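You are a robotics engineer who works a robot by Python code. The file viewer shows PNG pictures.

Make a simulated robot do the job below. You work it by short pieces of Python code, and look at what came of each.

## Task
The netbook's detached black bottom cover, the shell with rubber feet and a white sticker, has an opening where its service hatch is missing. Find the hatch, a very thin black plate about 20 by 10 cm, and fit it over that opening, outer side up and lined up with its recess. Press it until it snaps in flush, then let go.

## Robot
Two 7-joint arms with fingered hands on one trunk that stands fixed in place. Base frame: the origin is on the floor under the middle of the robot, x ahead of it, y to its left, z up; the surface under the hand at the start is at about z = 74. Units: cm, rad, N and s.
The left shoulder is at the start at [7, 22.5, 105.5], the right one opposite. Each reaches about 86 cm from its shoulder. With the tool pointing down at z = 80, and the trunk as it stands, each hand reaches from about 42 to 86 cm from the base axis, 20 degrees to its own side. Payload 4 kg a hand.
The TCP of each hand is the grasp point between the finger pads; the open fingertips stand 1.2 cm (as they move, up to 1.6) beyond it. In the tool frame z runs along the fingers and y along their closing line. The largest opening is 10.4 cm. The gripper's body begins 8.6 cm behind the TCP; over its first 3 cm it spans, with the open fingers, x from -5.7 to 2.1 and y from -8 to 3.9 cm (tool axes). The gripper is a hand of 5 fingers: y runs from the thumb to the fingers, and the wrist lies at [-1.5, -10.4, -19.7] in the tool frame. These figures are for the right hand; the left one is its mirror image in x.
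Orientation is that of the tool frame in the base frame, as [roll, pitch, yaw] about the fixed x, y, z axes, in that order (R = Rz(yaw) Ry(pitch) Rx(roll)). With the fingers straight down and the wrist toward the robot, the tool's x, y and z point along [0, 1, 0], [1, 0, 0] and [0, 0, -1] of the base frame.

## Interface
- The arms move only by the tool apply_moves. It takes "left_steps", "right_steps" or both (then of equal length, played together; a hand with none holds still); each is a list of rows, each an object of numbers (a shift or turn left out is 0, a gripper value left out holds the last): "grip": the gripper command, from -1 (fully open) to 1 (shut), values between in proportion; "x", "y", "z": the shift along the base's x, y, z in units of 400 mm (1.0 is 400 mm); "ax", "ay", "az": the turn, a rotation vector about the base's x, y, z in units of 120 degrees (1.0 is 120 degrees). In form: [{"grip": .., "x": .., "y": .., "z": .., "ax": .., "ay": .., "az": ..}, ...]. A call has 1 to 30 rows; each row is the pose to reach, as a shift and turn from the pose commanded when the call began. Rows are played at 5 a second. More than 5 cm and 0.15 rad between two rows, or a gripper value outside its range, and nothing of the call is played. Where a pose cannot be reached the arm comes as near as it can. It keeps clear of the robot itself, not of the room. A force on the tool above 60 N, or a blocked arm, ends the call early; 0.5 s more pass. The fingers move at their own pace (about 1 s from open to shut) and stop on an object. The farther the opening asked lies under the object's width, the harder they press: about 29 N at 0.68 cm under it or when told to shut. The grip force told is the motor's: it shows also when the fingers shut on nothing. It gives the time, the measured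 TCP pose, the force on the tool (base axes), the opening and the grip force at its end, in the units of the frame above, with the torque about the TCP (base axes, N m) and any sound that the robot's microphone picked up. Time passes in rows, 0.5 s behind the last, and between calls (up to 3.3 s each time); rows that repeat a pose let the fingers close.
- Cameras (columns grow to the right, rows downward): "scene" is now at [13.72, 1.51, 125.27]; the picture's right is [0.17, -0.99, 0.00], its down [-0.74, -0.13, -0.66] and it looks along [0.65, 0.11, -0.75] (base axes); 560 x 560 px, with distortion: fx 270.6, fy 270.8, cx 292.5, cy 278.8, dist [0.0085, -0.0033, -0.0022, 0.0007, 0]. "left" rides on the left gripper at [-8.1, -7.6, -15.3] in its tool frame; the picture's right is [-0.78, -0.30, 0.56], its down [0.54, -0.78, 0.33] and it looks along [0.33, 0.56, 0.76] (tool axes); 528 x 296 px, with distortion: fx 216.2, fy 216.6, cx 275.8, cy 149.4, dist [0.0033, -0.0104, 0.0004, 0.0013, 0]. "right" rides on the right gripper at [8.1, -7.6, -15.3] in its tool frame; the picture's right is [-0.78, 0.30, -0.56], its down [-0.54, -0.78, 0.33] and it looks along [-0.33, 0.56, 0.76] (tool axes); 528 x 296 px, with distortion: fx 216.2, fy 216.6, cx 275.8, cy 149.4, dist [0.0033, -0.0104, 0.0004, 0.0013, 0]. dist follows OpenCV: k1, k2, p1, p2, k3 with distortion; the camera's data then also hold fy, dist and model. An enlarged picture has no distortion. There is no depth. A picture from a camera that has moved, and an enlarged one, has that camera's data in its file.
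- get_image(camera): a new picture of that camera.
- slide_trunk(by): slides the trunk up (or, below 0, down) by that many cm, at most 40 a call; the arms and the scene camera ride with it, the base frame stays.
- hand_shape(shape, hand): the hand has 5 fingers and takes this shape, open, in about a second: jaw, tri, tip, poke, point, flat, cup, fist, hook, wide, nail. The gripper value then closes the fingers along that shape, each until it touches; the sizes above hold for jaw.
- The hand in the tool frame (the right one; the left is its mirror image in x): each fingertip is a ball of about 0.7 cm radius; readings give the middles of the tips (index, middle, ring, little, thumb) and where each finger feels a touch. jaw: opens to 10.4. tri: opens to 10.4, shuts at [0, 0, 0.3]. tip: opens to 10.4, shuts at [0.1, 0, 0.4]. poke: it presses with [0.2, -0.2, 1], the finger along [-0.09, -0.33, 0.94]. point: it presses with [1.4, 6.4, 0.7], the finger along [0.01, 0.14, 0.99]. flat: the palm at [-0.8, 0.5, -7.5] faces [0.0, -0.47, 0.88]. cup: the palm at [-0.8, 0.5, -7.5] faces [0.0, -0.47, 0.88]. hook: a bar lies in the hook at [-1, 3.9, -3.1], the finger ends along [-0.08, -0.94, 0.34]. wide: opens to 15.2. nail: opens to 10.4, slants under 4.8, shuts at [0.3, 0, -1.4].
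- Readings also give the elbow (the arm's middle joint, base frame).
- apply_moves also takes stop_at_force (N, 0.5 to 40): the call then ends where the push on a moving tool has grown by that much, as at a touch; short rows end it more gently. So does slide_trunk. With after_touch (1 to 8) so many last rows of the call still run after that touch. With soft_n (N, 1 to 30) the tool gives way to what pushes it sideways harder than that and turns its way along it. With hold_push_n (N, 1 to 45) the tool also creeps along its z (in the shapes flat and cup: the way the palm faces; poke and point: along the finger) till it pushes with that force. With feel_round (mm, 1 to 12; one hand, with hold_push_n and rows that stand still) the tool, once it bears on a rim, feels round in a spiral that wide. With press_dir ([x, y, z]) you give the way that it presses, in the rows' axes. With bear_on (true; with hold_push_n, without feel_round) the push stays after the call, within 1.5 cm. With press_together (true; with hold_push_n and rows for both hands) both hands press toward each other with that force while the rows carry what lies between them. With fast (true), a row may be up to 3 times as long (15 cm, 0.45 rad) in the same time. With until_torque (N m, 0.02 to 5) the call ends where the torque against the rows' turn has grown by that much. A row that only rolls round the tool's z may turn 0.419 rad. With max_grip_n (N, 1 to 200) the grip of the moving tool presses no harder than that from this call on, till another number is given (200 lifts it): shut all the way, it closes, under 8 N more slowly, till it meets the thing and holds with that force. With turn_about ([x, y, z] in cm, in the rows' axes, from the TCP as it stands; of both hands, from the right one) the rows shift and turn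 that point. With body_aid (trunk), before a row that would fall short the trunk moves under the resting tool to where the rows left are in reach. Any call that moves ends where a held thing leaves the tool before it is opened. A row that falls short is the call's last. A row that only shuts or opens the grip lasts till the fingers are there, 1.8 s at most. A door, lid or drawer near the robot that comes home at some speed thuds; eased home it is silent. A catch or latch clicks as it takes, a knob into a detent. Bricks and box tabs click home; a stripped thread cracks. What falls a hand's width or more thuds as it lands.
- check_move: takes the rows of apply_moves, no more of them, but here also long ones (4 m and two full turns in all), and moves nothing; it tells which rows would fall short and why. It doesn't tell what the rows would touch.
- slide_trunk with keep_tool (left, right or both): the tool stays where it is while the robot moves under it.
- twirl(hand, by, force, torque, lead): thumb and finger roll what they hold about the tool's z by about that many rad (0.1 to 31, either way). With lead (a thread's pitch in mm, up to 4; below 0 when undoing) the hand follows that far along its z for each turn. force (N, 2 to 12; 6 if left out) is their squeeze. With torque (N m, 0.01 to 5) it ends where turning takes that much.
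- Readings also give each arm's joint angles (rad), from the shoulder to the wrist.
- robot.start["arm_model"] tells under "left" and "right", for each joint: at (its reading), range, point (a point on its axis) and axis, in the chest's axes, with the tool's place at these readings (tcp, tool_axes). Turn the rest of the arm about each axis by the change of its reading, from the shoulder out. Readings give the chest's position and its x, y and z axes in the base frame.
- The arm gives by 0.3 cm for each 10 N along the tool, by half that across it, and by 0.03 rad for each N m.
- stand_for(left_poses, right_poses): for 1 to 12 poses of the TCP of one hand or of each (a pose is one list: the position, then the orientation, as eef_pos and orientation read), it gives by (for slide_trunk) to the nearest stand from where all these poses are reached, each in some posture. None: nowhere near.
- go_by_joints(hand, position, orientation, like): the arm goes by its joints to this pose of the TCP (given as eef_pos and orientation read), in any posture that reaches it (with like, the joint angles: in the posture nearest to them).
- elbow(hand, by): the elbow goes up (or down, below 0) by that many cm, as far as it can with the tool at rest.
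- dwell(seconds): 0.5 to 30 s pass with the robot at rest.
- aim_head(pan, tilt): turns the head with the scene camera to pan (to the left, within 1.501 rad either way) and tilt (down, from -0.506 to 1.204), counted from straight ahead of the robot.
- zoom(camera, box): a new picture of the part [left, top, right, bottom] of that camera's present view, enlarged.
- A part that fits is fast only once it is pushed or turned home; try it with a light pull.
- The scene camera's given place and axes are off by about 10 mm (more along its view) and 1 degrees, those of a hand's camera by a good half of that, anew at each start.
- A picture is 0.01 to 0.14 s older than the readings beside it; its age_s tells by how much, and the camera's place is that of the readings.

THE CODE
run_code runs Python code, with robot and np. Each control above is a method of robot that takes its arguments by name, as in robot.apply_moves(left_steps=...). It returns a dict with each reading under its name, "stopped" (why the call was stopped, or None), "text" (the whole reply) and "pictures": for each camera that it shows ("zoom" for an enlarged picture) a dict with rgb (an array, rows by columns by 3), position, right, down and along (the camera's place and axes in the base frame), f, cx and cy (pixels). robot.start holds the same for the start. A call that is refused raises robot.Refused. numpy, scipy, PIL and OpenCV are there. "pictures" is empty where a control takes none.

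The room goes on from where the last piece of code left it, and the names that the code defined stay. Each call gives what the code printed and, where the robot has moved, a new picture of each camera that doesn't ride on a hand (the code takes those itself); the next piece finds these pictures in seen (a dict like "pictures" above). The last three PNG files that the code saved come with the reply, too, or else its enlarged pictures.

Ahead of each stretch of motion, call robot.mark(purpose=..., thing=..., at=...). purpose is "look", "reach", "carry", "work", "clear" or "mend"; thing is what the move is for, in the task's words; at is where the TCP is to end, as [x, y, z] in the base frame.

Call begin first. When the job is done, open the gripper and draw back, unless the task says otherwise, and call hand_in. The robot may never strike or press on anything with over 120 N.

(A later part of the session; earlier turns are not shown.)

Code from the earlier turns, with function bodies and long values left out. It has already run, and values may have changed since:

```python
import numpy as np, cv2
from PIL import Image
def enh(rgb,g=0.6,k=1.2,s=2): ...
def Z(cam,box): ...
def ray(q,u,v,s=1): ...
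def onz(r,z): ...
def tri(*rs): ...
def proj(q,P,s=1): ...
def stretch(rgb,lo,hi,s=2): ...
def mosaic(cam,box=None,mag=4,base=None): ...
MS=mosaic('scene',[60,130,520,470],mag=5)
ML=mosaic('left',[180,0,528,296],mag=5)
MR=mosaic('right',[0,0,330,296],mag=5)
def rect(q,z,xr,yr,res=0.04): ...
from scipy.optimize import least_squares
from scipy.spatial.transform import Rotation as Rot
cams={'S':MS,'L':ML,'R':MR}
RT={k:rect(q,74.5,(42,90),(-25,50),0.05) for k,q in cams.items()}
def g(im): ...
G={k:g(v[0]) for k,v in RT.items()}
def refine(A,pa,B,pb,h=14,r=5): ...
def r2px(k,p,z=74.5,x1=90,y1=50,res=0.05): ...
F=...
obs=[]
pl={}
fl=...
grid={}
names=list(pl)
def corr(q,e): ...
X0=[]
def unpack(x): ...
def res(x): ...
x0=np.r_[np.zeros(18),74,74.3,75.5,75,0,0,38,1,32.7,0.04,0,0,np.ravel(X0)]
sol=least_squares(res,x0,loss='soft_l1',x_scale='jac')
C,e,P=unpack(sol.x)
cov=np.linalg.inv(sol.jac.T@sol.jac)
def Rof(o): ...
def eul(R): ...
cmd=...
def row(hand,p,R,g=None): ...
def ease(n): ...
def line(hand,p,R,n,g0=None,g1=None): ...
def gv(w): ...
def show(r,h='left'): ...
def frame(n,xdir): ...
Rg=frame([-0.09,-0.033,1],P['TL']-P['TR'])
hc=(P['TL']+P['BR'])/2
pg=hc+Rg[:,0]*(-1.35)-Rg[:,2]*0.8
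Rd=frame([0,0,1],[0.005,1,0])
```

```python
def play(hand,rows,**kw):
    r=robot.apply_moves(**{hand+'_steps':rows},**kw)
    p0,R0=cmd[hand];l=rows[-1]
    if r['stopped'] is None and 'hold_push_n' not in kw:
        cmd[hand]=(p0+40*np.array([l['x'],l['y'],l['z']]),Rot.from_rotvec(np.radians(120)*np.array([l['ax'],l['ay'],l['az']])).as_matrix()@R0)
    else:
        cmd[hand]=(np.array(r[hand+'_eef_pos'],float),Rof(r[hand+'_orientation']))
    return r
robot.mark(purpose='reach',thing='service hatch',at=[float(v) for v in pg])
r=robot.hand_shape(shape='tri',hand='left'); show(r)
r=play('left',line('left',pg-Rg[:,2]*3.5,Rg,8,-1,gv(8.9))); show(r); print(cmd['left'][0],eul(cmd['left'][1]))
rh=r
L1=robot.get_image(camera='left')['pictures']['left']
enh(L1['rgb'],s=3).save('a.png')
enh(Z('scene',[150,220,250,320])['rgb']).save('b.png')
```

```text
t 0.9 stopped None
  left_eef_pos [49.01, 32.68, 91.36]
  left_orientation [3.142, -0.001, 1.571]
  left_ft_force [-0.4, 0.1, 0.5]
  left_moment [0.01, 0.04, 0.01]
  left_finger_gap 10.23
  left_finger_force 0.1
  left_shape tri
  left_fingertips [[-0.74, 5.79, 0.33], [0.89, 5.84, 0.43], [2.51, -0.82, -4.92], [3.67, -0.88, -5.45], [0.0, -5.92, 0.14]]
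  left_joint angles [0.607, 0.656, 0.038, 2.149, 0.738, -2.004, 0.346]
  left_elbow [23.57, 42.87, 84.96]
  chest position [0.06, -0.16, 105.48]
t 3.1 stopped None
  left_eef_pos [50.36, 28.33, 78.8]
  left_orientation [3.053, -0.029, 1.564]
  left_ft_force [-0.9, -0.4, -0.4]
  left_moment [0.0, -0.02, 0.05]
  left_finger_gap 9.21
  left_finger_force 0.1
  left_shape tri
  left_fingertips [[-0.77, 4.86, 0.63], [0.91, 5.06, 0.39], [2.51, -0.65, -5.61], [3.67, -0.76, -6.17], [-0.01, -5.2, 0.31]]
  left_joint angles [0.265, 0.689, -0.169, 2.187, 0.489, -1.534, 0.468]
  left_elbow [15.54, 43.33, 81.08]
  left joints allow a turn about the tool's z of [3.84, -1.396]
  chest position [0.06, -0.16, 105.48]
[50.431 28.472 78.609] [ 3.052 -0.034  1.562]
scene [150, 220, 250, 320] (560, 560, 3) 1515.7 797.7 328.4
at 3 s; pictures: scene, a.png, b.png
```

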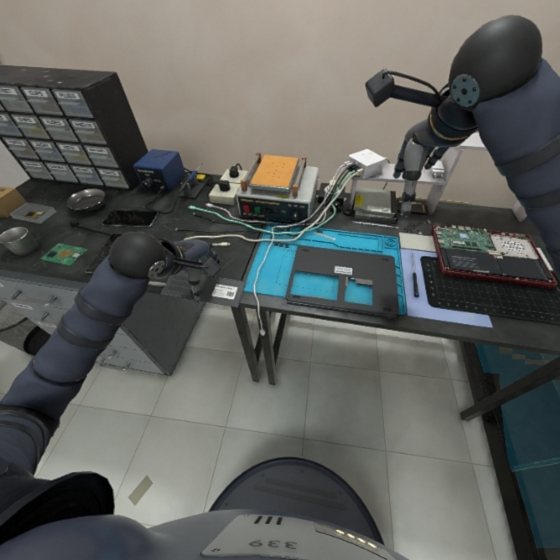

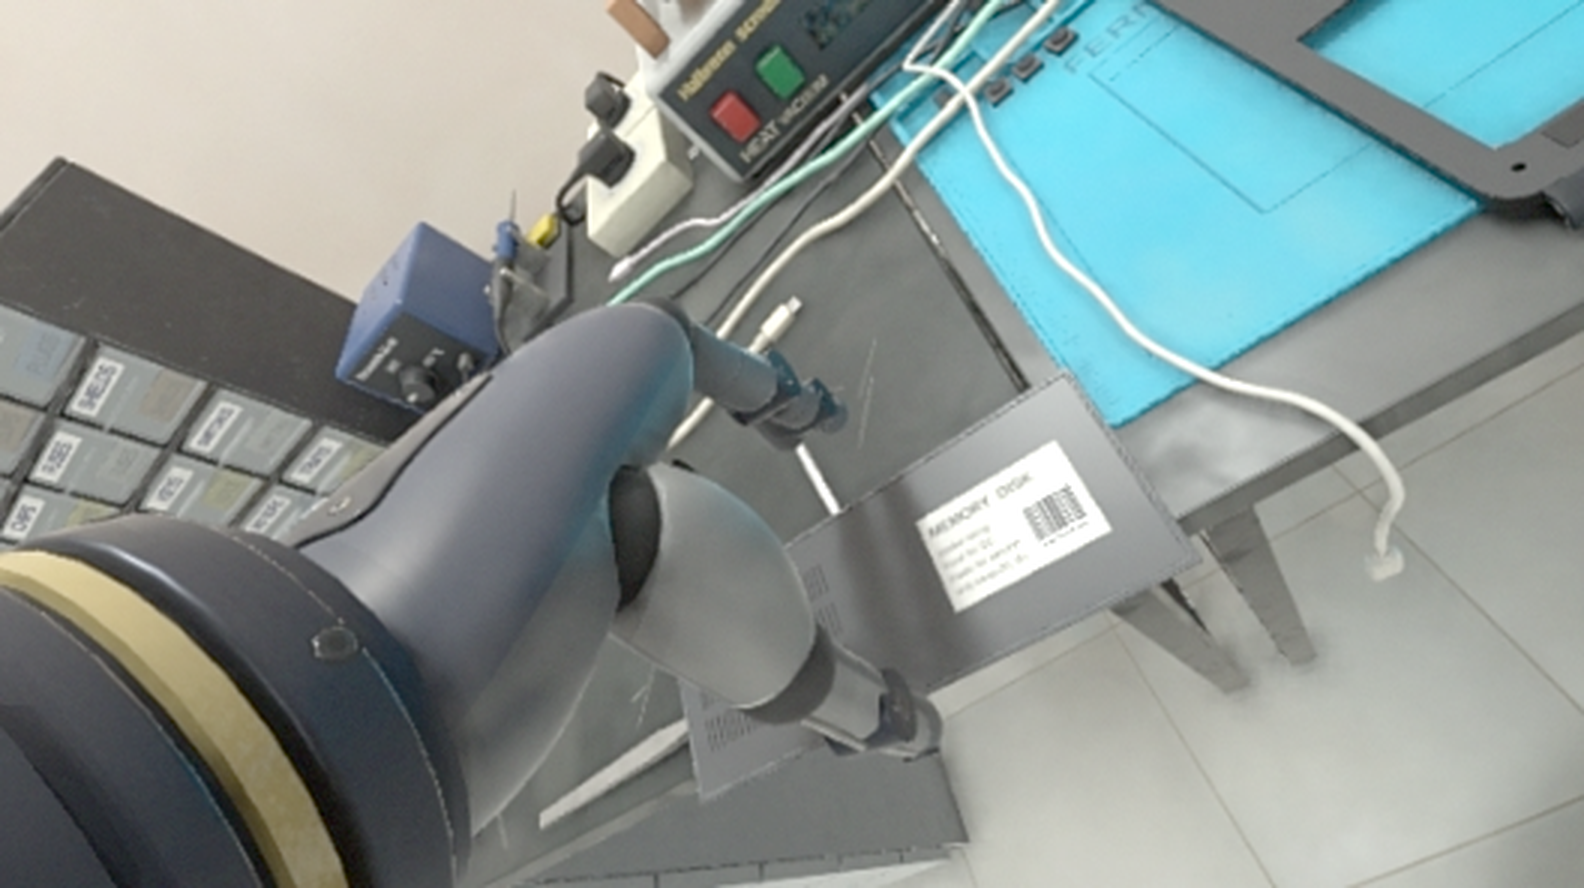

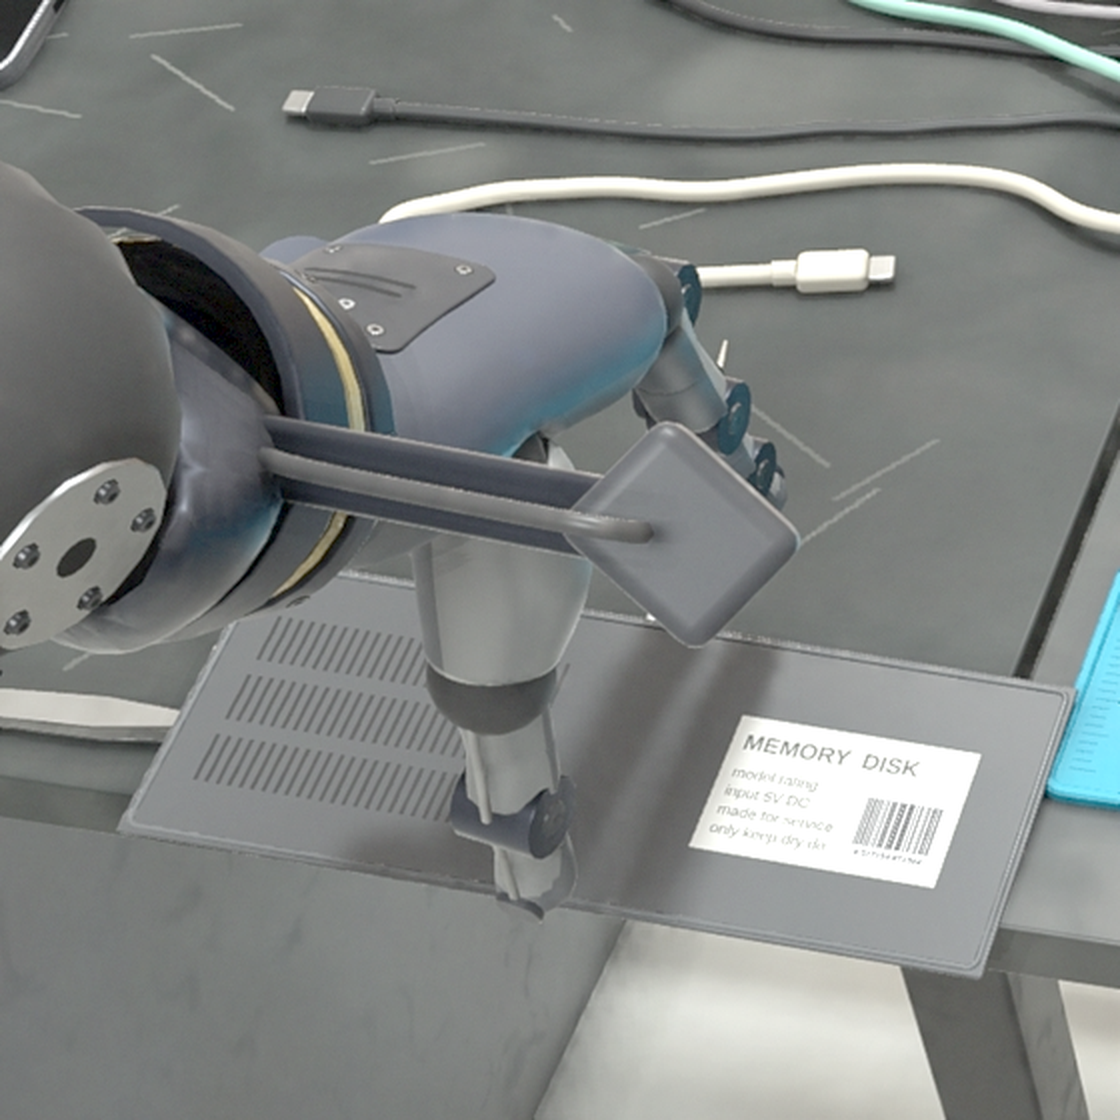

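```python
ML1=mosaic('left',[180,0,528,296],mag=4)
MS1=mosaic('scene',[100,200,280,340],mag=5)
print(L1['position'],ML1['position'],rh['pictures'].keys())
def tooloff(q,p,R):
    return R.T@(q['position']-p),R.T@np.column_stack([q['right'],q['down'],q['along']])
T0=(np.array(robot.start['left_eef_pos']),Rof(robot.start['left_orientation']));T1=(np.array(rh['left_eef_pos']),Rof(rh['left_orientation']))
print(tooloff(ML,*T0),tooloff(ML1,*T1))
e1=np.r_[T1[1]@T0[1].T@sol.x[6:9],T1[1]@T0[1].T@sol.x[9:12]]
C1=corr(ML1,e1)
im=np.array(enh(ML1['rgb'],s=1))
for n in names:
    u=proj(C1,P[n])
    if 0<u[0]<im.shape[1] and 0<u[1]<im.shape[0]:
        cv2.circle(im,tuple(int(round(v)) for v in u),3,(255,0,0),1);cv2.putText(im,n,(int(u[0])+5,int(u[1])-5),0,0.45,(255,0,0))
for t_ in rh['left_fingertips']:
    w=T1[0]+T1[1]@np.array(t_);u=proj(C1,w);rad=0.7*C1['f']/((w-C1['position'])@C1['along'])
    cv2.circle(im,tuple(int(round(v)) for v in u),int(rad),(0,255,0),1)
Image.fromarray(im).save('a.png')
```

```text
[41.49 19.93 92.85] [41.49 19.93 92.85] dict_keys([])
(array([ -7.923,  -7.718, -15.145]), array([[-0.777,  0.536,  0.331],
       [-0.298, -0.775,  0.557],
       [ 0.555,  0.334,  0.762]])) (array([ -8.049,  -7.514, -15.013]), array([[-0.776,  0.536,  0.334],
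       [-0.297, -0.777,  0.555],
       [ 0.557,  0.332,  0.762]]))
at 3 s; pictures: a.png
```

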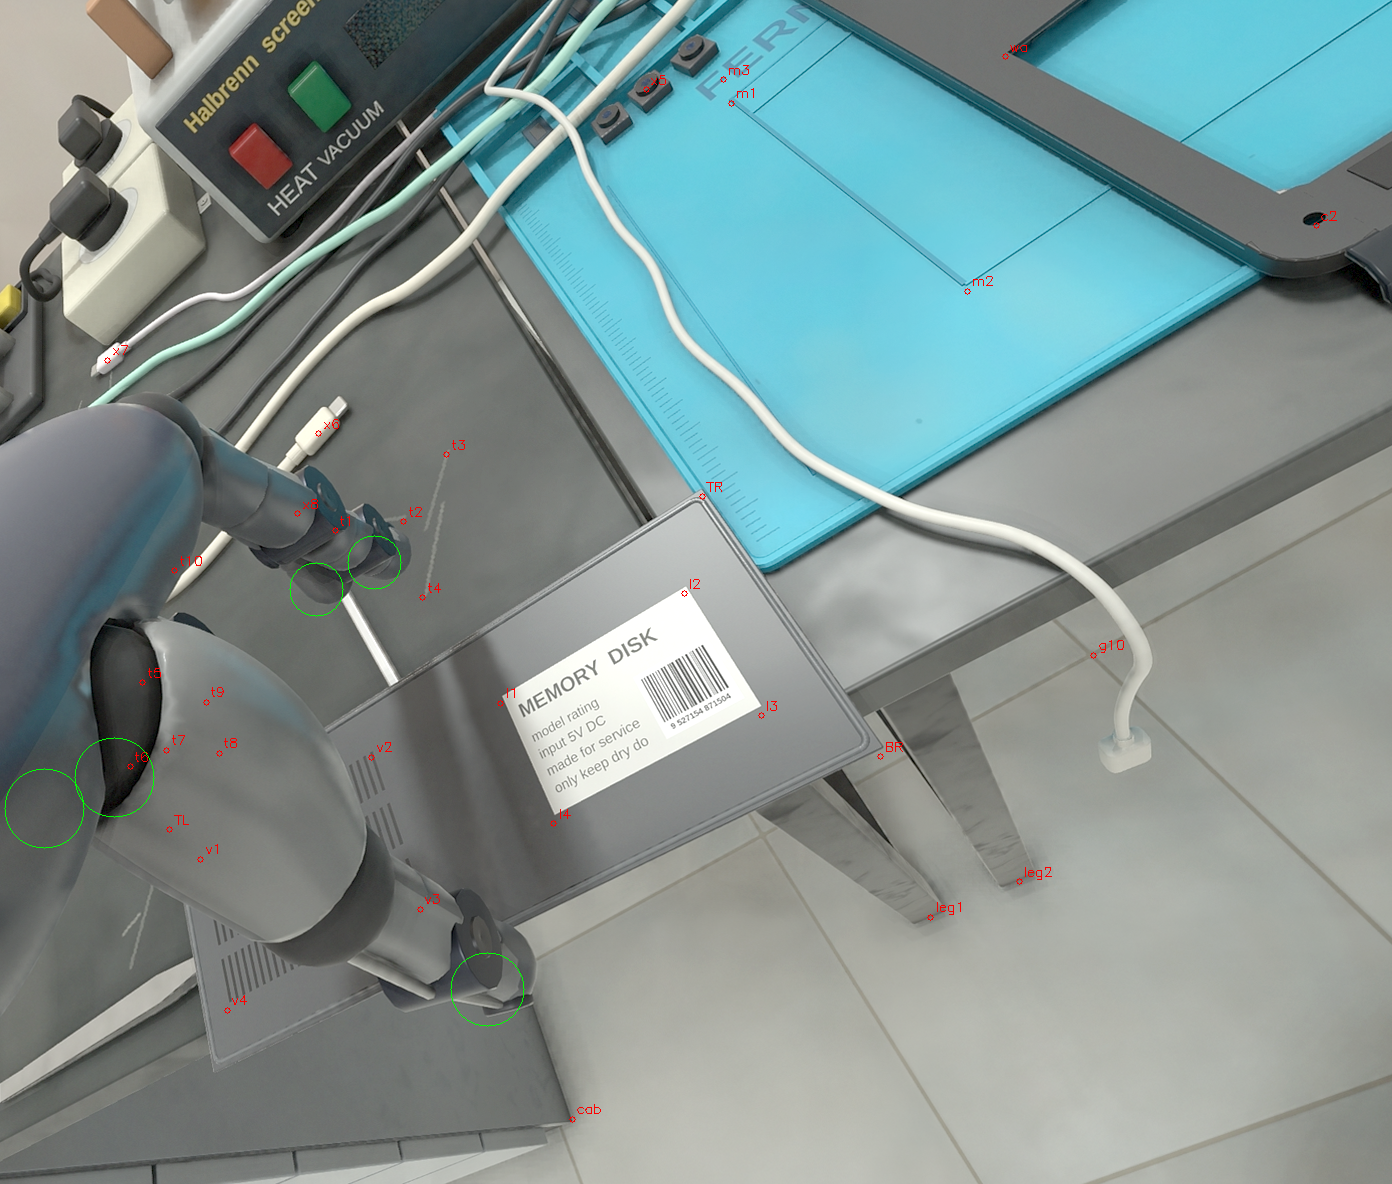

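```python
q1=Z('left',[236,112,324,161]);q2=Z('left',[260,220,348,269])
Rn=np.column_stack([[-0.776,-0.297,0.556],[0.536,-0.776,0.333],[0.333,0.556,0.762]]);pn=np.array([-8.1,-7.6,-15.3])
def toolpose(q):
    R=np.column_stack([q['right'],q['down'],q['along']])@np.linalg.inv(Rn);R=Rot.from_matrix(R).as_matrix()
    return q['position']-R@pn,R
print(toolpose(ML),toolpose(ML1))
ims=[]
for q in (q1,q2):
    im=np.array(enh(q['rgb'],s=2.5));c=corr(q,e1);p_,R_=toolpose(q)
    for t_ in rh['left_fingertips']:
        w=p_+R_@np.array(t_);u=proj(c,w,2.5);rad=2.5*0.7*c['f']/((w-c['position'])@c['along'])
        cv2.circle(im,tuple(int(round(v)) for v in u),int(rad),(0,255,0),1)
    ims.append(im)
Image.fromarray(np.vstack(ims)).save('a.png')
```

```text
left [236, 112, 324, 161] (296, 528, 3) 1297.9 239.0 225.2
left [260, 220, 348, 269] (296, 528, 3) 1297.9 95.4 -421.3
(array([48.919, 32.807, 91.182]), array([[ 0.001,  1.   , -0.   ],
       [ 1.   , -0.001, -0.001],
       [-0.001, -0.   , -1.   ]])) (array([50.457, 28.409, 78.527]), array([[ 0.006,  0.996,  0.088],
       [ 1.   , -0.009,  0.029],
       [ 0.03 ,  0.088, -0.996]]))
at 3 s; pictures: a.png
```

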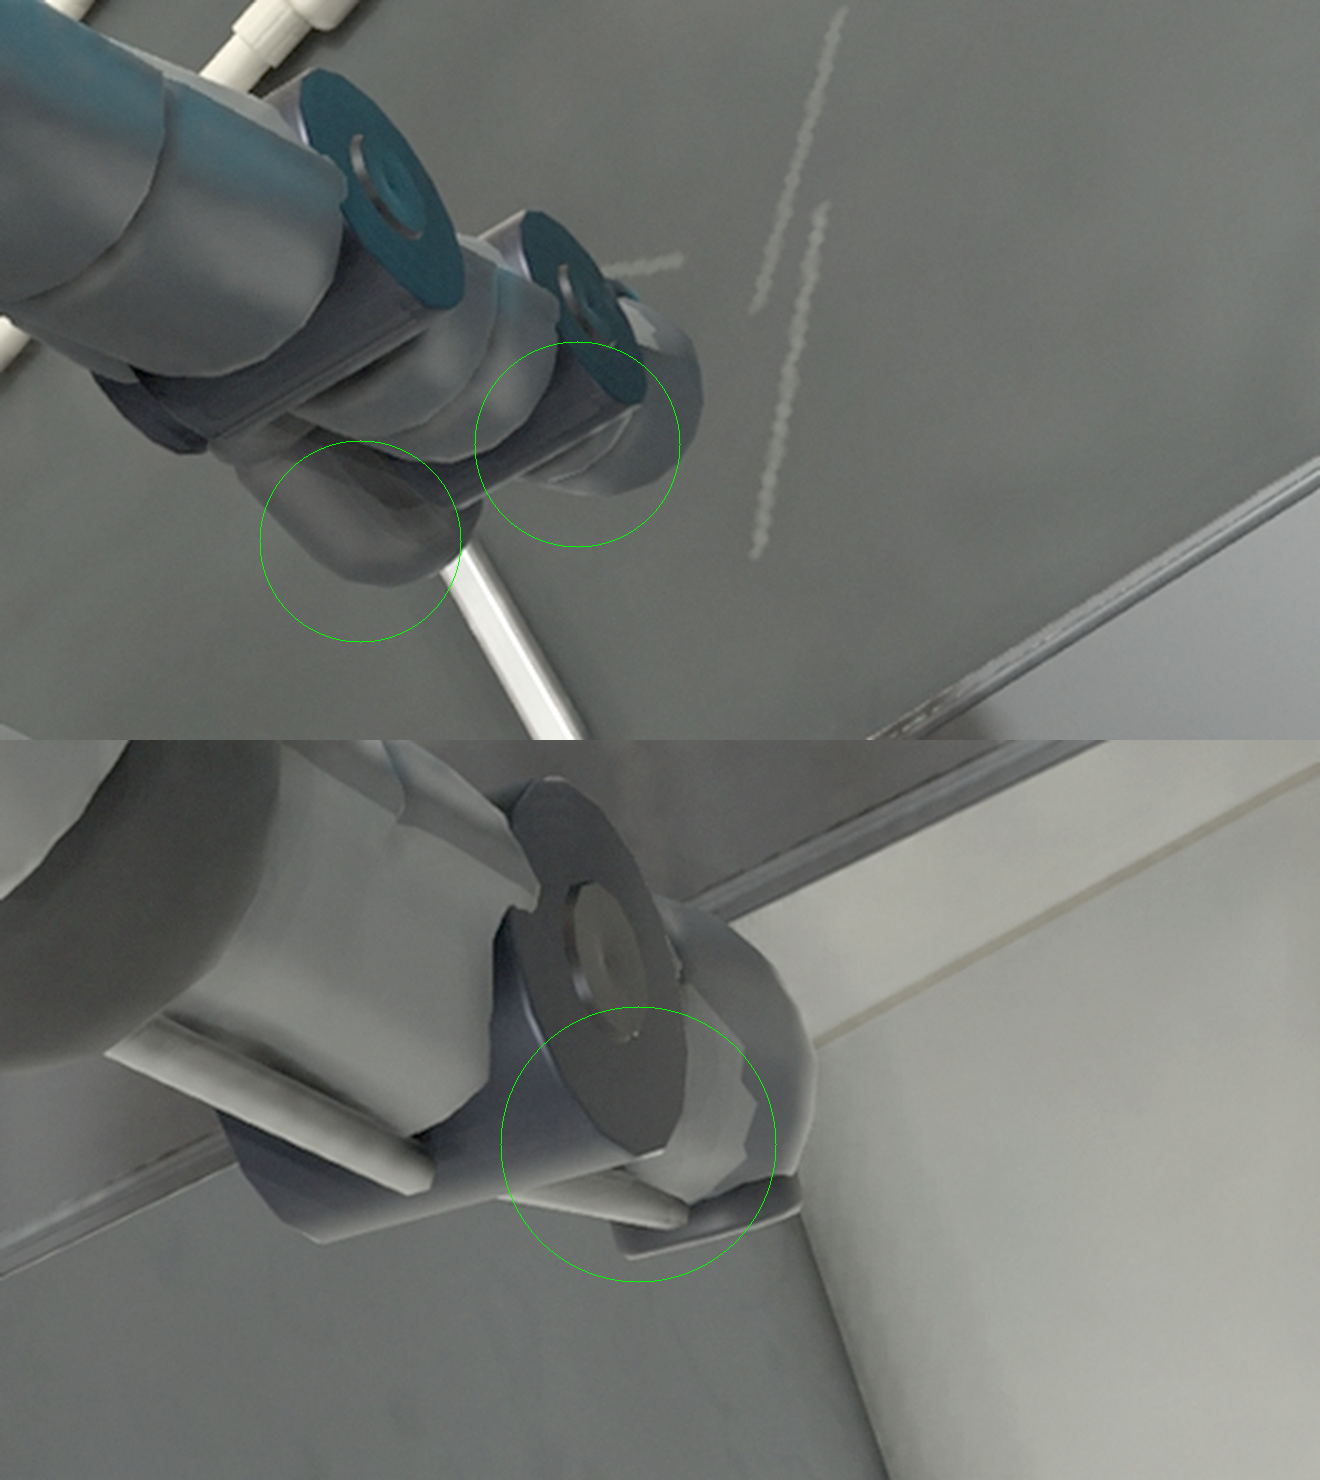

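```python
cams['L1']=ML1
def cmatch(k,ref,Ck,Cref,n,h=14,r=10,res=0.04):
    p=P[n];w=(h+r+4)*res
    A=g(rect(Cref,p[2],(p[0]-w,p[0]+w),(p[1]-w,p[1]+w),res)[0]);B=g(rect(Ck,p[2],(p[0]-w,p[0]+w),(p[1]-w,p[1]+w),res)[0])
    c0=h+r+4
    q_,c_=refine(A,(c0,c0),B,(c0,c0),h,r)
    return proj(Ck,[p[0]-(q_[1]-c0)*res,p[1]-(q_[0]-c0)*res,p[2]]),c_
obs=[o for o in obs if o[1]!='L1']
for n in ['t3','t4','m1','m2','m3','c2','wa','l1','l2','l3','l4','TR','BR','v4']:
    u,c_=cmatch('L1','L',C1,C['L'],n); print(n,u,proj(C1,P[n]),round(float(c_),2))
    if c_>0.7: obs.append((n,'L1',u,1.0))
obs+= [('cab','L1',np.array([573,1120.]),2.5),('leg1','L1',np.array([930,917.]),3),('leg2','L1',np.array([1019,881.]),3)]
tipobs=[(q1,0,(598,388)),(q1,1,(384,483)),(q2,4,(668,345))]
TP={'L':toolpose(ML),'L1':toolpose(ML1)}
def hcam(q,et,ew=np.zeros(6)):
    p_,R_=toolpose(q)
    return corr(q,np.r_[R_@et[:3],R_@et[3:]]+ew)
NX=42
def unpack2(x):
    C={'S':corr(MS,x[:6]),'L':hcam(ML,x[6:12],x[30:36]),'R':corr(MR,x[12:18]),'L1':hcam(ML1,x[6:12],x[36:42])}
    return C,x[18:30],dict(zip(names,x[NX:].reshape(-1,3)))
tipw=[(q,toolpose(q)[0]+toolpose(q)[1]@np.array(rh['left_fingertips'][i]),np.array(u)) for q,i,u in tipobs]
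def res2(x):
    C,e,P=unpack2(x);r=[]
    for n,k,p,w in obs: r+=list((proj(C[k],P[n])-p)/w)
    for i,k in enumerate('SLR'):
        sp,sr=(0.7,0.011) if k=='S' else (0.35,0.006)
        r+=list(x[6*i:6*i+3]/sp)+list(x[6*i+3:6*i+6]/sr)
    for a in (30,36): r+=list(x[a:a+3]/0.08)+list(x[a+3:a+6]/0.002)
    for q,w,u in tipw: r+=list((proj(hcam(q,x[6:12]),w,2.5)-u)/15)
    for n in names:
        p=P[n]
        if pl[n]=='t': r.append((p[2]-e[0])/0.02)
        if pl[n]=='m': r.append((p[2]-e[1])/0.02)
        if pl[n]=='c': r.append((p[2]-e[2])/0.04)
        if pl[n]=='w': r.append((p[2]-e[2])/0.1)
        if pl[n]=='h': r.append((p[2]-e[3]-e[4]*(p[0]-51)-e[5]*(p[1]-29))/0.03)
        if pl[n]=='fl': r.append(p[2]/0.05)
        if n in grid:
            i,j=grid[n];c,s=np.cos(e[9]),np.sin(e[9])
            r+=[(p[0]-e[6]-e[8]*(c*i-s*j))/0.03,(p[1]-e[7]-e[8]*(s*i+c*j))/0.03]
    r+=[(e[0]-74)/0.5,e[10],e[11]]
    return np.array(r)
x0=np.r_[sol.x[:30],np.zeros(12),sol.x[30:]];x0[6:12]=0
sol2=least_squares(res2,x0,loss='soft_l1',x_scale='jac',max_nfev=60)
C,e,P=unpack2(sol2.x)
print(sol2.cost,len(sol2.fun));print(sol2.x[:42].reshape(-1,6))
for n in names:
    if pl[n] in('h','c','w'): print(n,P[n].round(2),[float(np.linalg.norm(proj(C[k],P[n])-p).round(1)) for m,k,p,w in obs if m==n])
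print([proj(hcam(q,sol2.x[6:12]),w,2.5)-u for q,w,u in tipw])
cov=np.linalg.inv(sol2.jac.T@sol2.jac);print(np.sqrt(np.diag(cov))[18:24])
```

```text
t3 [448.29  450.234] [446.207 454.008] 0.93
t4 [424.418 593.099] [422.033 597.274] 0.89
m1 [731.747  99.139] [730.964 102.699] 0.95
m2 [967.876 284.027] [966.936 290.976] 0.96
m3 [723.303  76.375] [722.869  79.352] 0.98
c2 [1315.704  216.769] [1315.63   225.234] 0.99
wa [1005.282   51.718] [1004.791   56.301] 0.98
l1 [503.229 695.41 ] [500.032 702.583] 0.95
l2 [686.072 585.547] [683.964 593.037] 0.99
l3 [763.206 706.352] [760.743 715.025] 0.99
l4 [556.872 815.947] [553.441 823.453] 0.98
TR [701.517 496.064] [701.517 496.064] 0.0
BR [882.873 776.542] [879.61  756.323] 0.47
v4 [ 229.403 1005.189] [ 226.969 1009.738] 0.96
25.810896865270436 386
[[ 0.261  0.468  0.283 -0.004  0.014  0.005]
 [ 0.536 -0.506 -0.322  0.     0.001 -0.012]
 [ 0.196 -0.171 -0.868 -0.006 -0.    -0.006]
 [73.695 73.892 74.613 74.241  0.09   0.033]
 [36.625  1.336 32.667  0.047  0.     0.   ]
 [ 0.056 -0.065  0.016  0.     0.     0.001]
 [-0.085  0.072  0.005 -0.    -0.001 -0.001]]
c1 [68.61  9.49 74.62] [0.1, 0.2, 0.2]
c2 [51.66  9.49 74.59] [0.9, 0.4, 0.4, 0.1]
c3 [ 68.73 -14.87  74.62] [0.6, 1.2]
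c4 [ 51.65 -14.9   74.63] [0.8, 0.5]
k1 [63.16 -0.47 74.62] [0.4, 0.2]
k2 [63.13 -4.91 74.62] [0.7, 0.3]
k3 [60.95 -4.92 74.62] [0.5, 0.2]
k4 [60.94 -0.47 74.62] [0.1, 0.1]
wa [59.99  9.41 74.56] [0.9, 0.4, 2.2, 0.2]
wb [60.05 -1.7  74.53] [0.8, 0.3]
wc [52.36 -1.67 74.55] [1.1, 0.5]
wf [59.9  -9.89 74.65] [0.3, 0.1]
wg [52.35 -9.86 74.61] [0.0, 0.0]
wh [52.36 -3.68 74.58] [3.8, 0.6]
l1 [52.3  27.67 74.31] [0.1, 0.5, 0.6]
l2 [52.31 22.27 74.14] [0.2, 0.5, 0.4]
l3 [48.86 22.27 73.83] [0.5, 0.4, 0.3]
l4 [48.86 27.66 74.  ] [0.6, 0.0, 0.3]
TL [54.39 39.7  74.9 ] [0.2, 0.1]
TR [54.32 20.69 74.26] [0.2, 0.4]
BR [47.02 20.74 73.61] [0.6, 1.0]
v1 [52.93 38.66 74.73] [0.3, 0.2]
v2 [52.88 31.84 74.51] [0.4, 0.2]
v3 [48.51 31.87 74.11] [0.3, 0.2]
v4 [48.46 38.73 74.34] [0.3, 0.6, 0.4]
[array([2.674, 2.835]), array([-1.269,  5.963]), array([-1.491, -3.979])]
[0.189 0.181 0.181 0.2   0.016 0.006]
at 3 s; pictures: none, as the robot has not moved
```

```python
def tipframe(t):
    i,m,th=[np.array(v,float) for v in t]
    n=np.cross(m-i,(i+m)/2-th);n/=np.linalg.norm(n)
    if n[2]<0:n=-n
    y=np.array([0,1.,0]);y-=n*(y@n);y/=np.linalg.norm(y);x=np.cross(y,n)
    f=(i+m)/2
    o=th+y*((f-th)@y)/2
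    return o,np.column_stack([x,y,n])
tips_pred=[[-0.78,4.2,0.80],[0.91,4.35,0.39],[0,-4.47,0.43]]
og,Rt=tipframe(tips_pred);print(og,Rt)
nh=np.array([-e[4],-e[5],1]);nh/=np.linalg.norm(nh)
ldir=(P['TL']-P['TR'])/np.linalg.norm(P['TL']-P['TR'])+(P['v4']-P['l3'])*0
Rh=frame(nh,ldir);hc=(P['TL']+P['BR'])/2
gp=hc-Rh[:,0]*1.4-nh*0.05
Rg=Rh@Rt.T;pg=gp-Rg@og
print('hc',hc,'pg',pg,eul(Rg));print([pg+Rg@np.array(t) for t in tips_pred])
Rdh=frame([0,0,1],[0,1,0]);Rd=Rdh@Rt.T
print(robot.check_move(left_steps=[row('left',pg+nh*0.9,Rg),row('left',pg,Rg),row('left',pg+[0,0,6],Rg),row('left',[54,12,82],Rd),row('left',[56.1,-1.6,80],Rd),row('left',[56.1,-1.6,76],Rd)])['text'])
robot.mark(purpose='reach',thing='service hatch',at=[float(v) for v in pg])
r=play('left',line('left',pg+nh*0.9,Rg,6,gv(8.9),gv(8.3))); show(r); print(cmd['left'][0],eul(cmd['left'][1]))
L2=Z('left',[200,100,400,296]);enh(L2['rgb'],s=3).save('a.png')
enh(Z('scene',[150,230,250,330])['rgb']).save('b.png')
print(toolpose(L2)[0])
```

```text
[ 0.021 -0.097  0.515] [[ 0.971  0.005  0.237]
 [ 0.     1.    -0.02 ]
 [-0.237  0.02   0.971]]
hc [50.705 30.224 74.253] pg [50.746 28.911 74.673] [3.03  0.205 1.541]
[array([54.983, 27.953, 74.51 ]), array([55.138, 29.69 , 74.582]), array([46.348, 28.855, 73.767])]
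every row is in reach
left fingertips at the last pose, as now bent (base frame): [[60.9, -2.5, 75.7], [61.1, -0.8, 75.5], [55.2, 2.2, 80.8], [55.1, 3.4, 81.1], [50.8, -1.6, 75.6]]
t 4.8 stopped None
  left_eef_pos [50.59, 28.8, 75.62]
  left_orientation [3.027, 0.208, 1.544]
  left_ft_force [0.1, 0.4, -0.4]
  left_moment [-0.04, 0.0, -0.03]
  left_finger_gap 8.33
  left_finger_force 0.0
  left_shape tri
  left_fingertips [[-0.83, 4.76, 0.41], [0.99, 4.75, 0.45], [2.51, -0.65, -5.61], [3.67, -0.76, -6.17], [0.0, -4.59, 0.52]]
  left_joint angles [0.089, 0.668, 0.003, 2.098, 0.688, -1.283, 0.403]
  left_elbow [11.03, 43.09, 79.9]
  left joints allow a turn about the tool's z of [3.491, -1.047]
  chest position [0.06, -0.16, 105.48]
[50.666 28.881 75.569] [3.03  0.205 1.541]
left [200, 100, 400, 296] (296, 528, 3) 326.8 227.5 74.5
scene [150, 230, 250, 330] (560, 560, 3) 1515.7 797.7 272.4
[50.439 28.935 75.327]
at 5 s; pictures: scene, a.png, b.png
```

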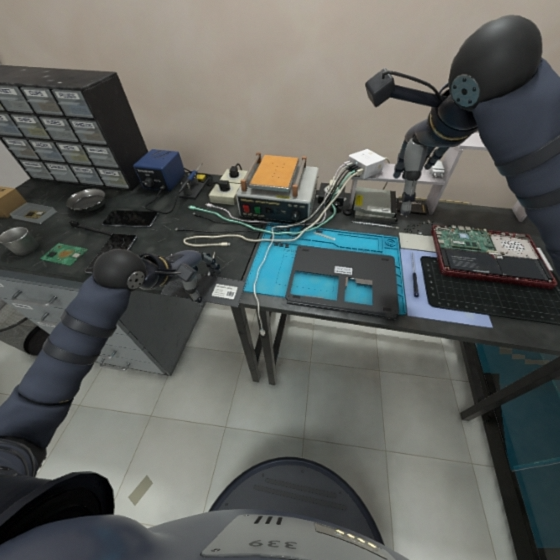

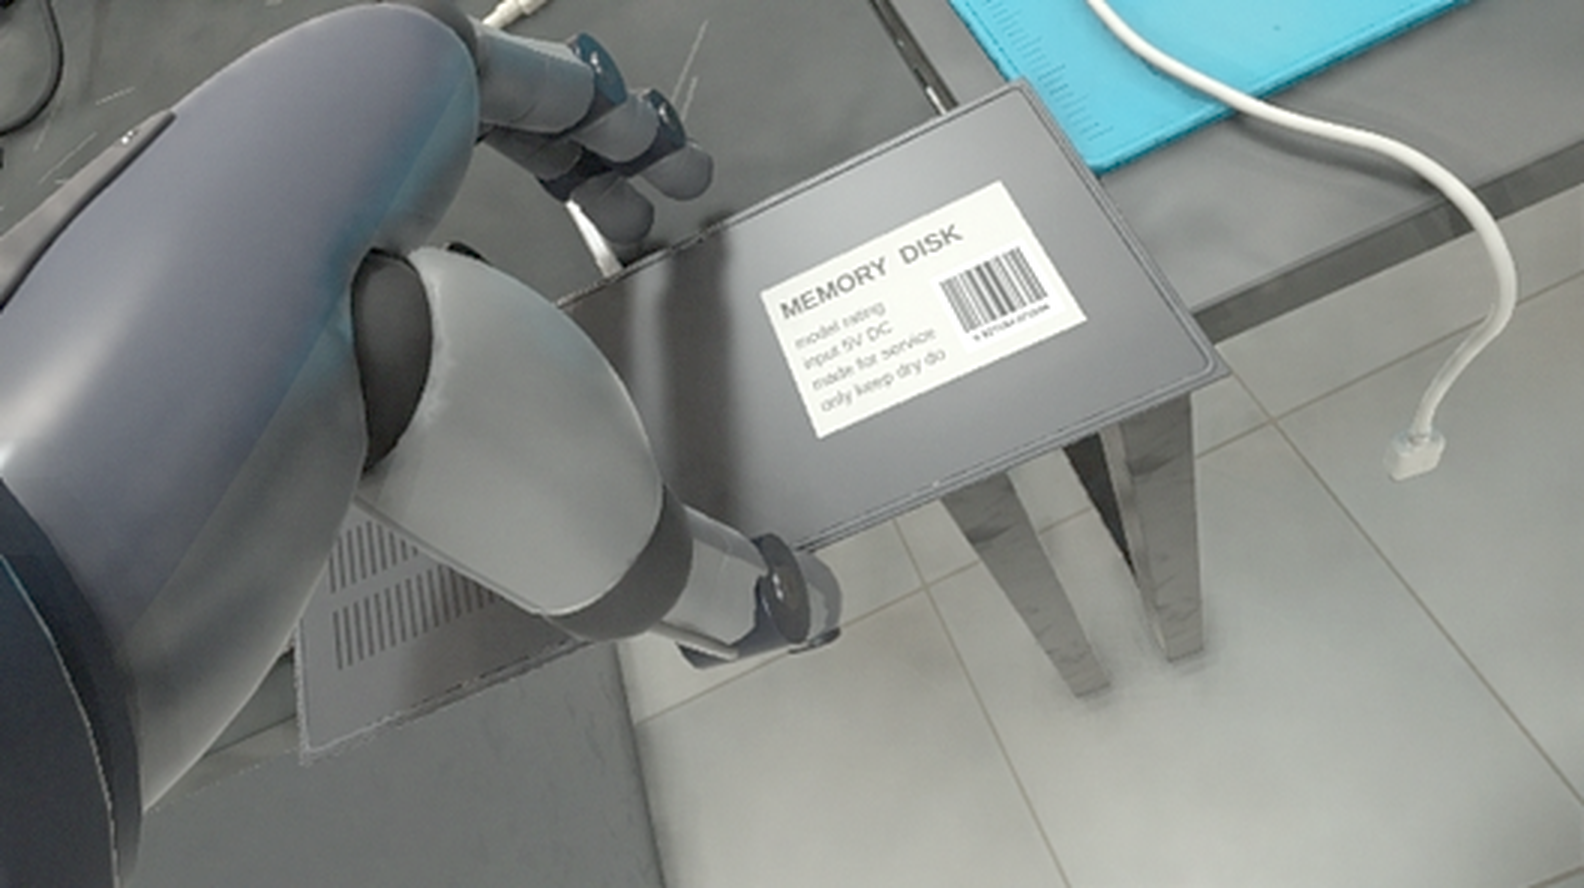

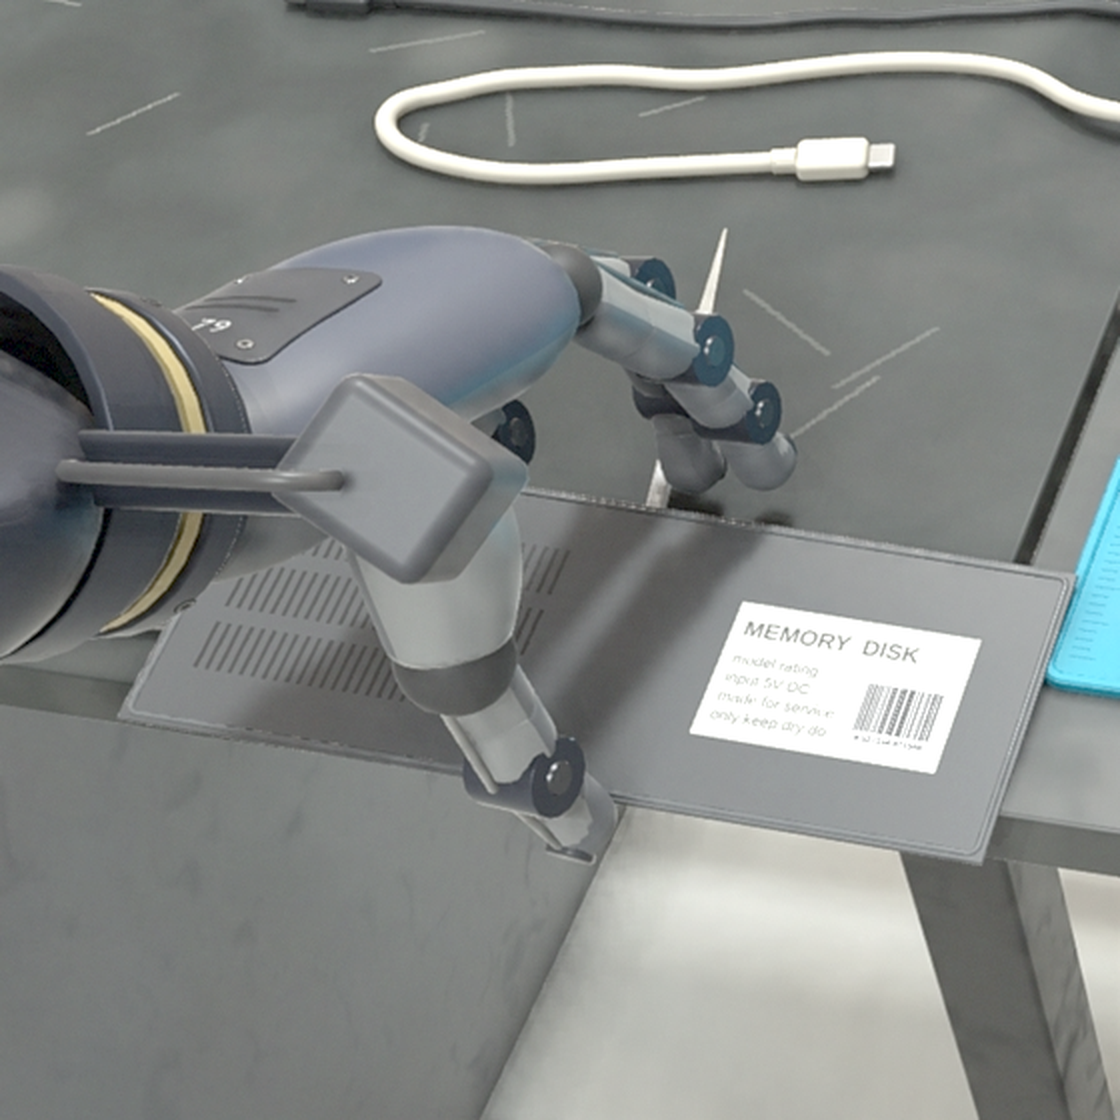

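```python
rh2=r
ZS2=robot.zoom(camera='scene',box=[150,230,250,330])['pictures']['zoom']
cs=corr(ZS2,sol2.x[:6])
def pnp(q,pts,s=1,et=None,sp=0.15,sr=0.003):
    et=sol2.x[6:12] if et is None else et
    def f(w): 
        c=hcam(q,et,w);return np.r_[np.concatenate([(proj(c,X,s)-np.array(u))/(0.6*s) for X,u in pts]),w[:3]/sp,w[3:]/sr]
    o=least_squares(f,np.zeros(6),loss='soft_l1');print('pnp',o.x,o.cost)
    return hcam(q,et,o.x)
cl=pnp(L2,[(P['l1'],(760,293)),(P['l2'],(1001,180)),(P['l3'],(1087,319)),(P['l4'],(819,439)),(P['TR'],(1021,76)),(P['BR'],(1232,376)),(P['v4'],(339,667)),(P['t3'],(706,21)),(P['leg1'],(1093,693)),(P['leg2'],(1185,657))],3)
print([proj(cs,P[k],2) for k in('l1','l3','TR','BR')])
pm,Rm=np.array(rh2['left_eef_pos']),Rof(rh2['left_orientation'])
for i,a,b in ((0,(765,459),(684,171)),(1,(695,460),(626,216)),(4,(586,822),(805,592))):
    print(tri(ray(cs,*a,2),ray(cl,*b,3)),pm+Rm@np.array(rh2['left_fingertips'][i]),cmd['left'][0]+cmd['left'][1]@np.array(rh2['left_fingertips'][i]))
```

```text
pnp [-0.058  0.128  0.113 -0.004 -0.001 -0.   ] 8.255775729252198
[array([743.655, 603.555]), array([934.581, 776.737]), array([1078.14 ,  578.531]), array([979.278, 864.553])]
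(array([55.6  , 28.173, 75.285]), [0.04, 0.04]) [55.343 27.888 75.925] [55.417 27.95  75.857]
(array([55.648, 29.942, 74.821]), [0.07, 0.07]) [55.385 29.66  75.51 ] [55.464 29.723 75.447]
(array([46.235, 28.853, 74.207]), [0.0, 0.0]) [46.085 28.706 74.601] [46.158 28.807 74.563]
at 5 s; pictures: 128_zoom.png
```

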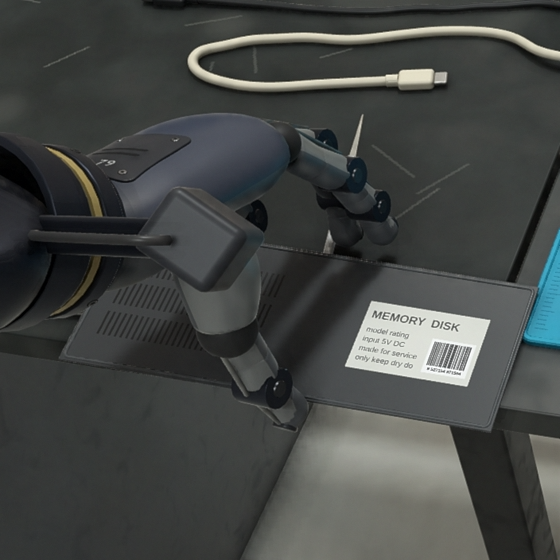

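```python
og,Rt=tipframe([[-0.83,4.4,0.43],[0.99,4.4,0.45],[0,-4.25,0.53]])
Rg=Rh@Rt.T;gp2=gp+np.array([-0.1,-0.1,0]);pg=gp2-Rg@og
print(pg,eul(Rg))
robot.mark(purpose='reach',thing='service hatch',at=[float(v) for v in pg])
rows=line('left',pg+nh*0.75,Rg,3)+[row('left',pg+nh*d,Rg) for d in np.arange(0.65,-0.36,-0.1)]
r=play('left',rows,stop_at_force=2.0);show(r);print(r['text'][-400:])
L3=Z('left',[200,100,400,296]);enh(L3['rgb'],s=3).save('a.png')
ZS3=Z('scene',[150,230,250,330]);enh(ZS3['rgb']).save('b.png')
print(toolpose(L3)[0],[cmd['left'][0]+cmd['left'][1]@np.array(t) for t in r['left_fingertips']])
```

```text
[50.491 28.705 74.633] [ 3.063 -0.045  1.568]
t 7.7 stopped stopped in row 12 (left hand): the force on the tool changed by as much as was asked; the commanded pose now lies on the row's line, as far along as the tool got
  left_eef_pos [50.5, 28.81, 74.7]
  left_orientation [3.06, -0.041, 1.563]
  left_ft_force [-0.4, -0.6, 1.7]
  left_moment [0.03, -0.04, -0.01]
  left_finger_gap 8.47
  left_finger_force 0.0
  left_shape tri
  left_fingertips [[-0.87, 4.91, 0.35], [0.92, 4.9, 0.36], [2.47, -0.71, -5.46], [3.85, -0.8, -6.18], [-0.02, -5.0, 0.28]]
  left_touch [None, [0.41, 5.02, 1.19], None, None, None]
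  left_joint angles [0.183, 0.672, -0.183, 2.14, 0.426, -1.431, 0.45]
  left_elbow [13.54, 42.4, 80.25]
  left joints allow a turn about the tool's z of [3.84, -1.571]
  chest position [0.04, -0.17, 105.48]
nts allow a turn about the tool's z of: [3.84, -1.571]
trunk travel left (down, up): [-55.0, 39.0]
chest position: [0.04, -0.17, 105.48]
chest axes: [[1.0, 0.0, 0.0001], [0.0, 1.0, 0.0], [-0.0001, 0.0, 1.0]]
head pan, tilt: [0.171, 0.848]
stopped in row 12 (left hand): the force on the tool changed by as much as was asked; the commanded pose now lies on the row's line, as far along as the tool got
left [200, 100, 400, 296] (296, 528, 3) 326.8 227.5 74.5
scene [150, 230, 250, 330] (560, 560, 3) 1515.7 797.7 272.4
[50.416 28.811 74.639] [array([55.415, 27.9  , 74.716]), array([55.42 , 29.689, 74.778]), array([49.365, 31.066, 80.181]), array([49.227, 32.417, 80.947]), array([45.54 , 28.857, 74.013])]
at 8 s; pictures: scene, a.png, b.png
```

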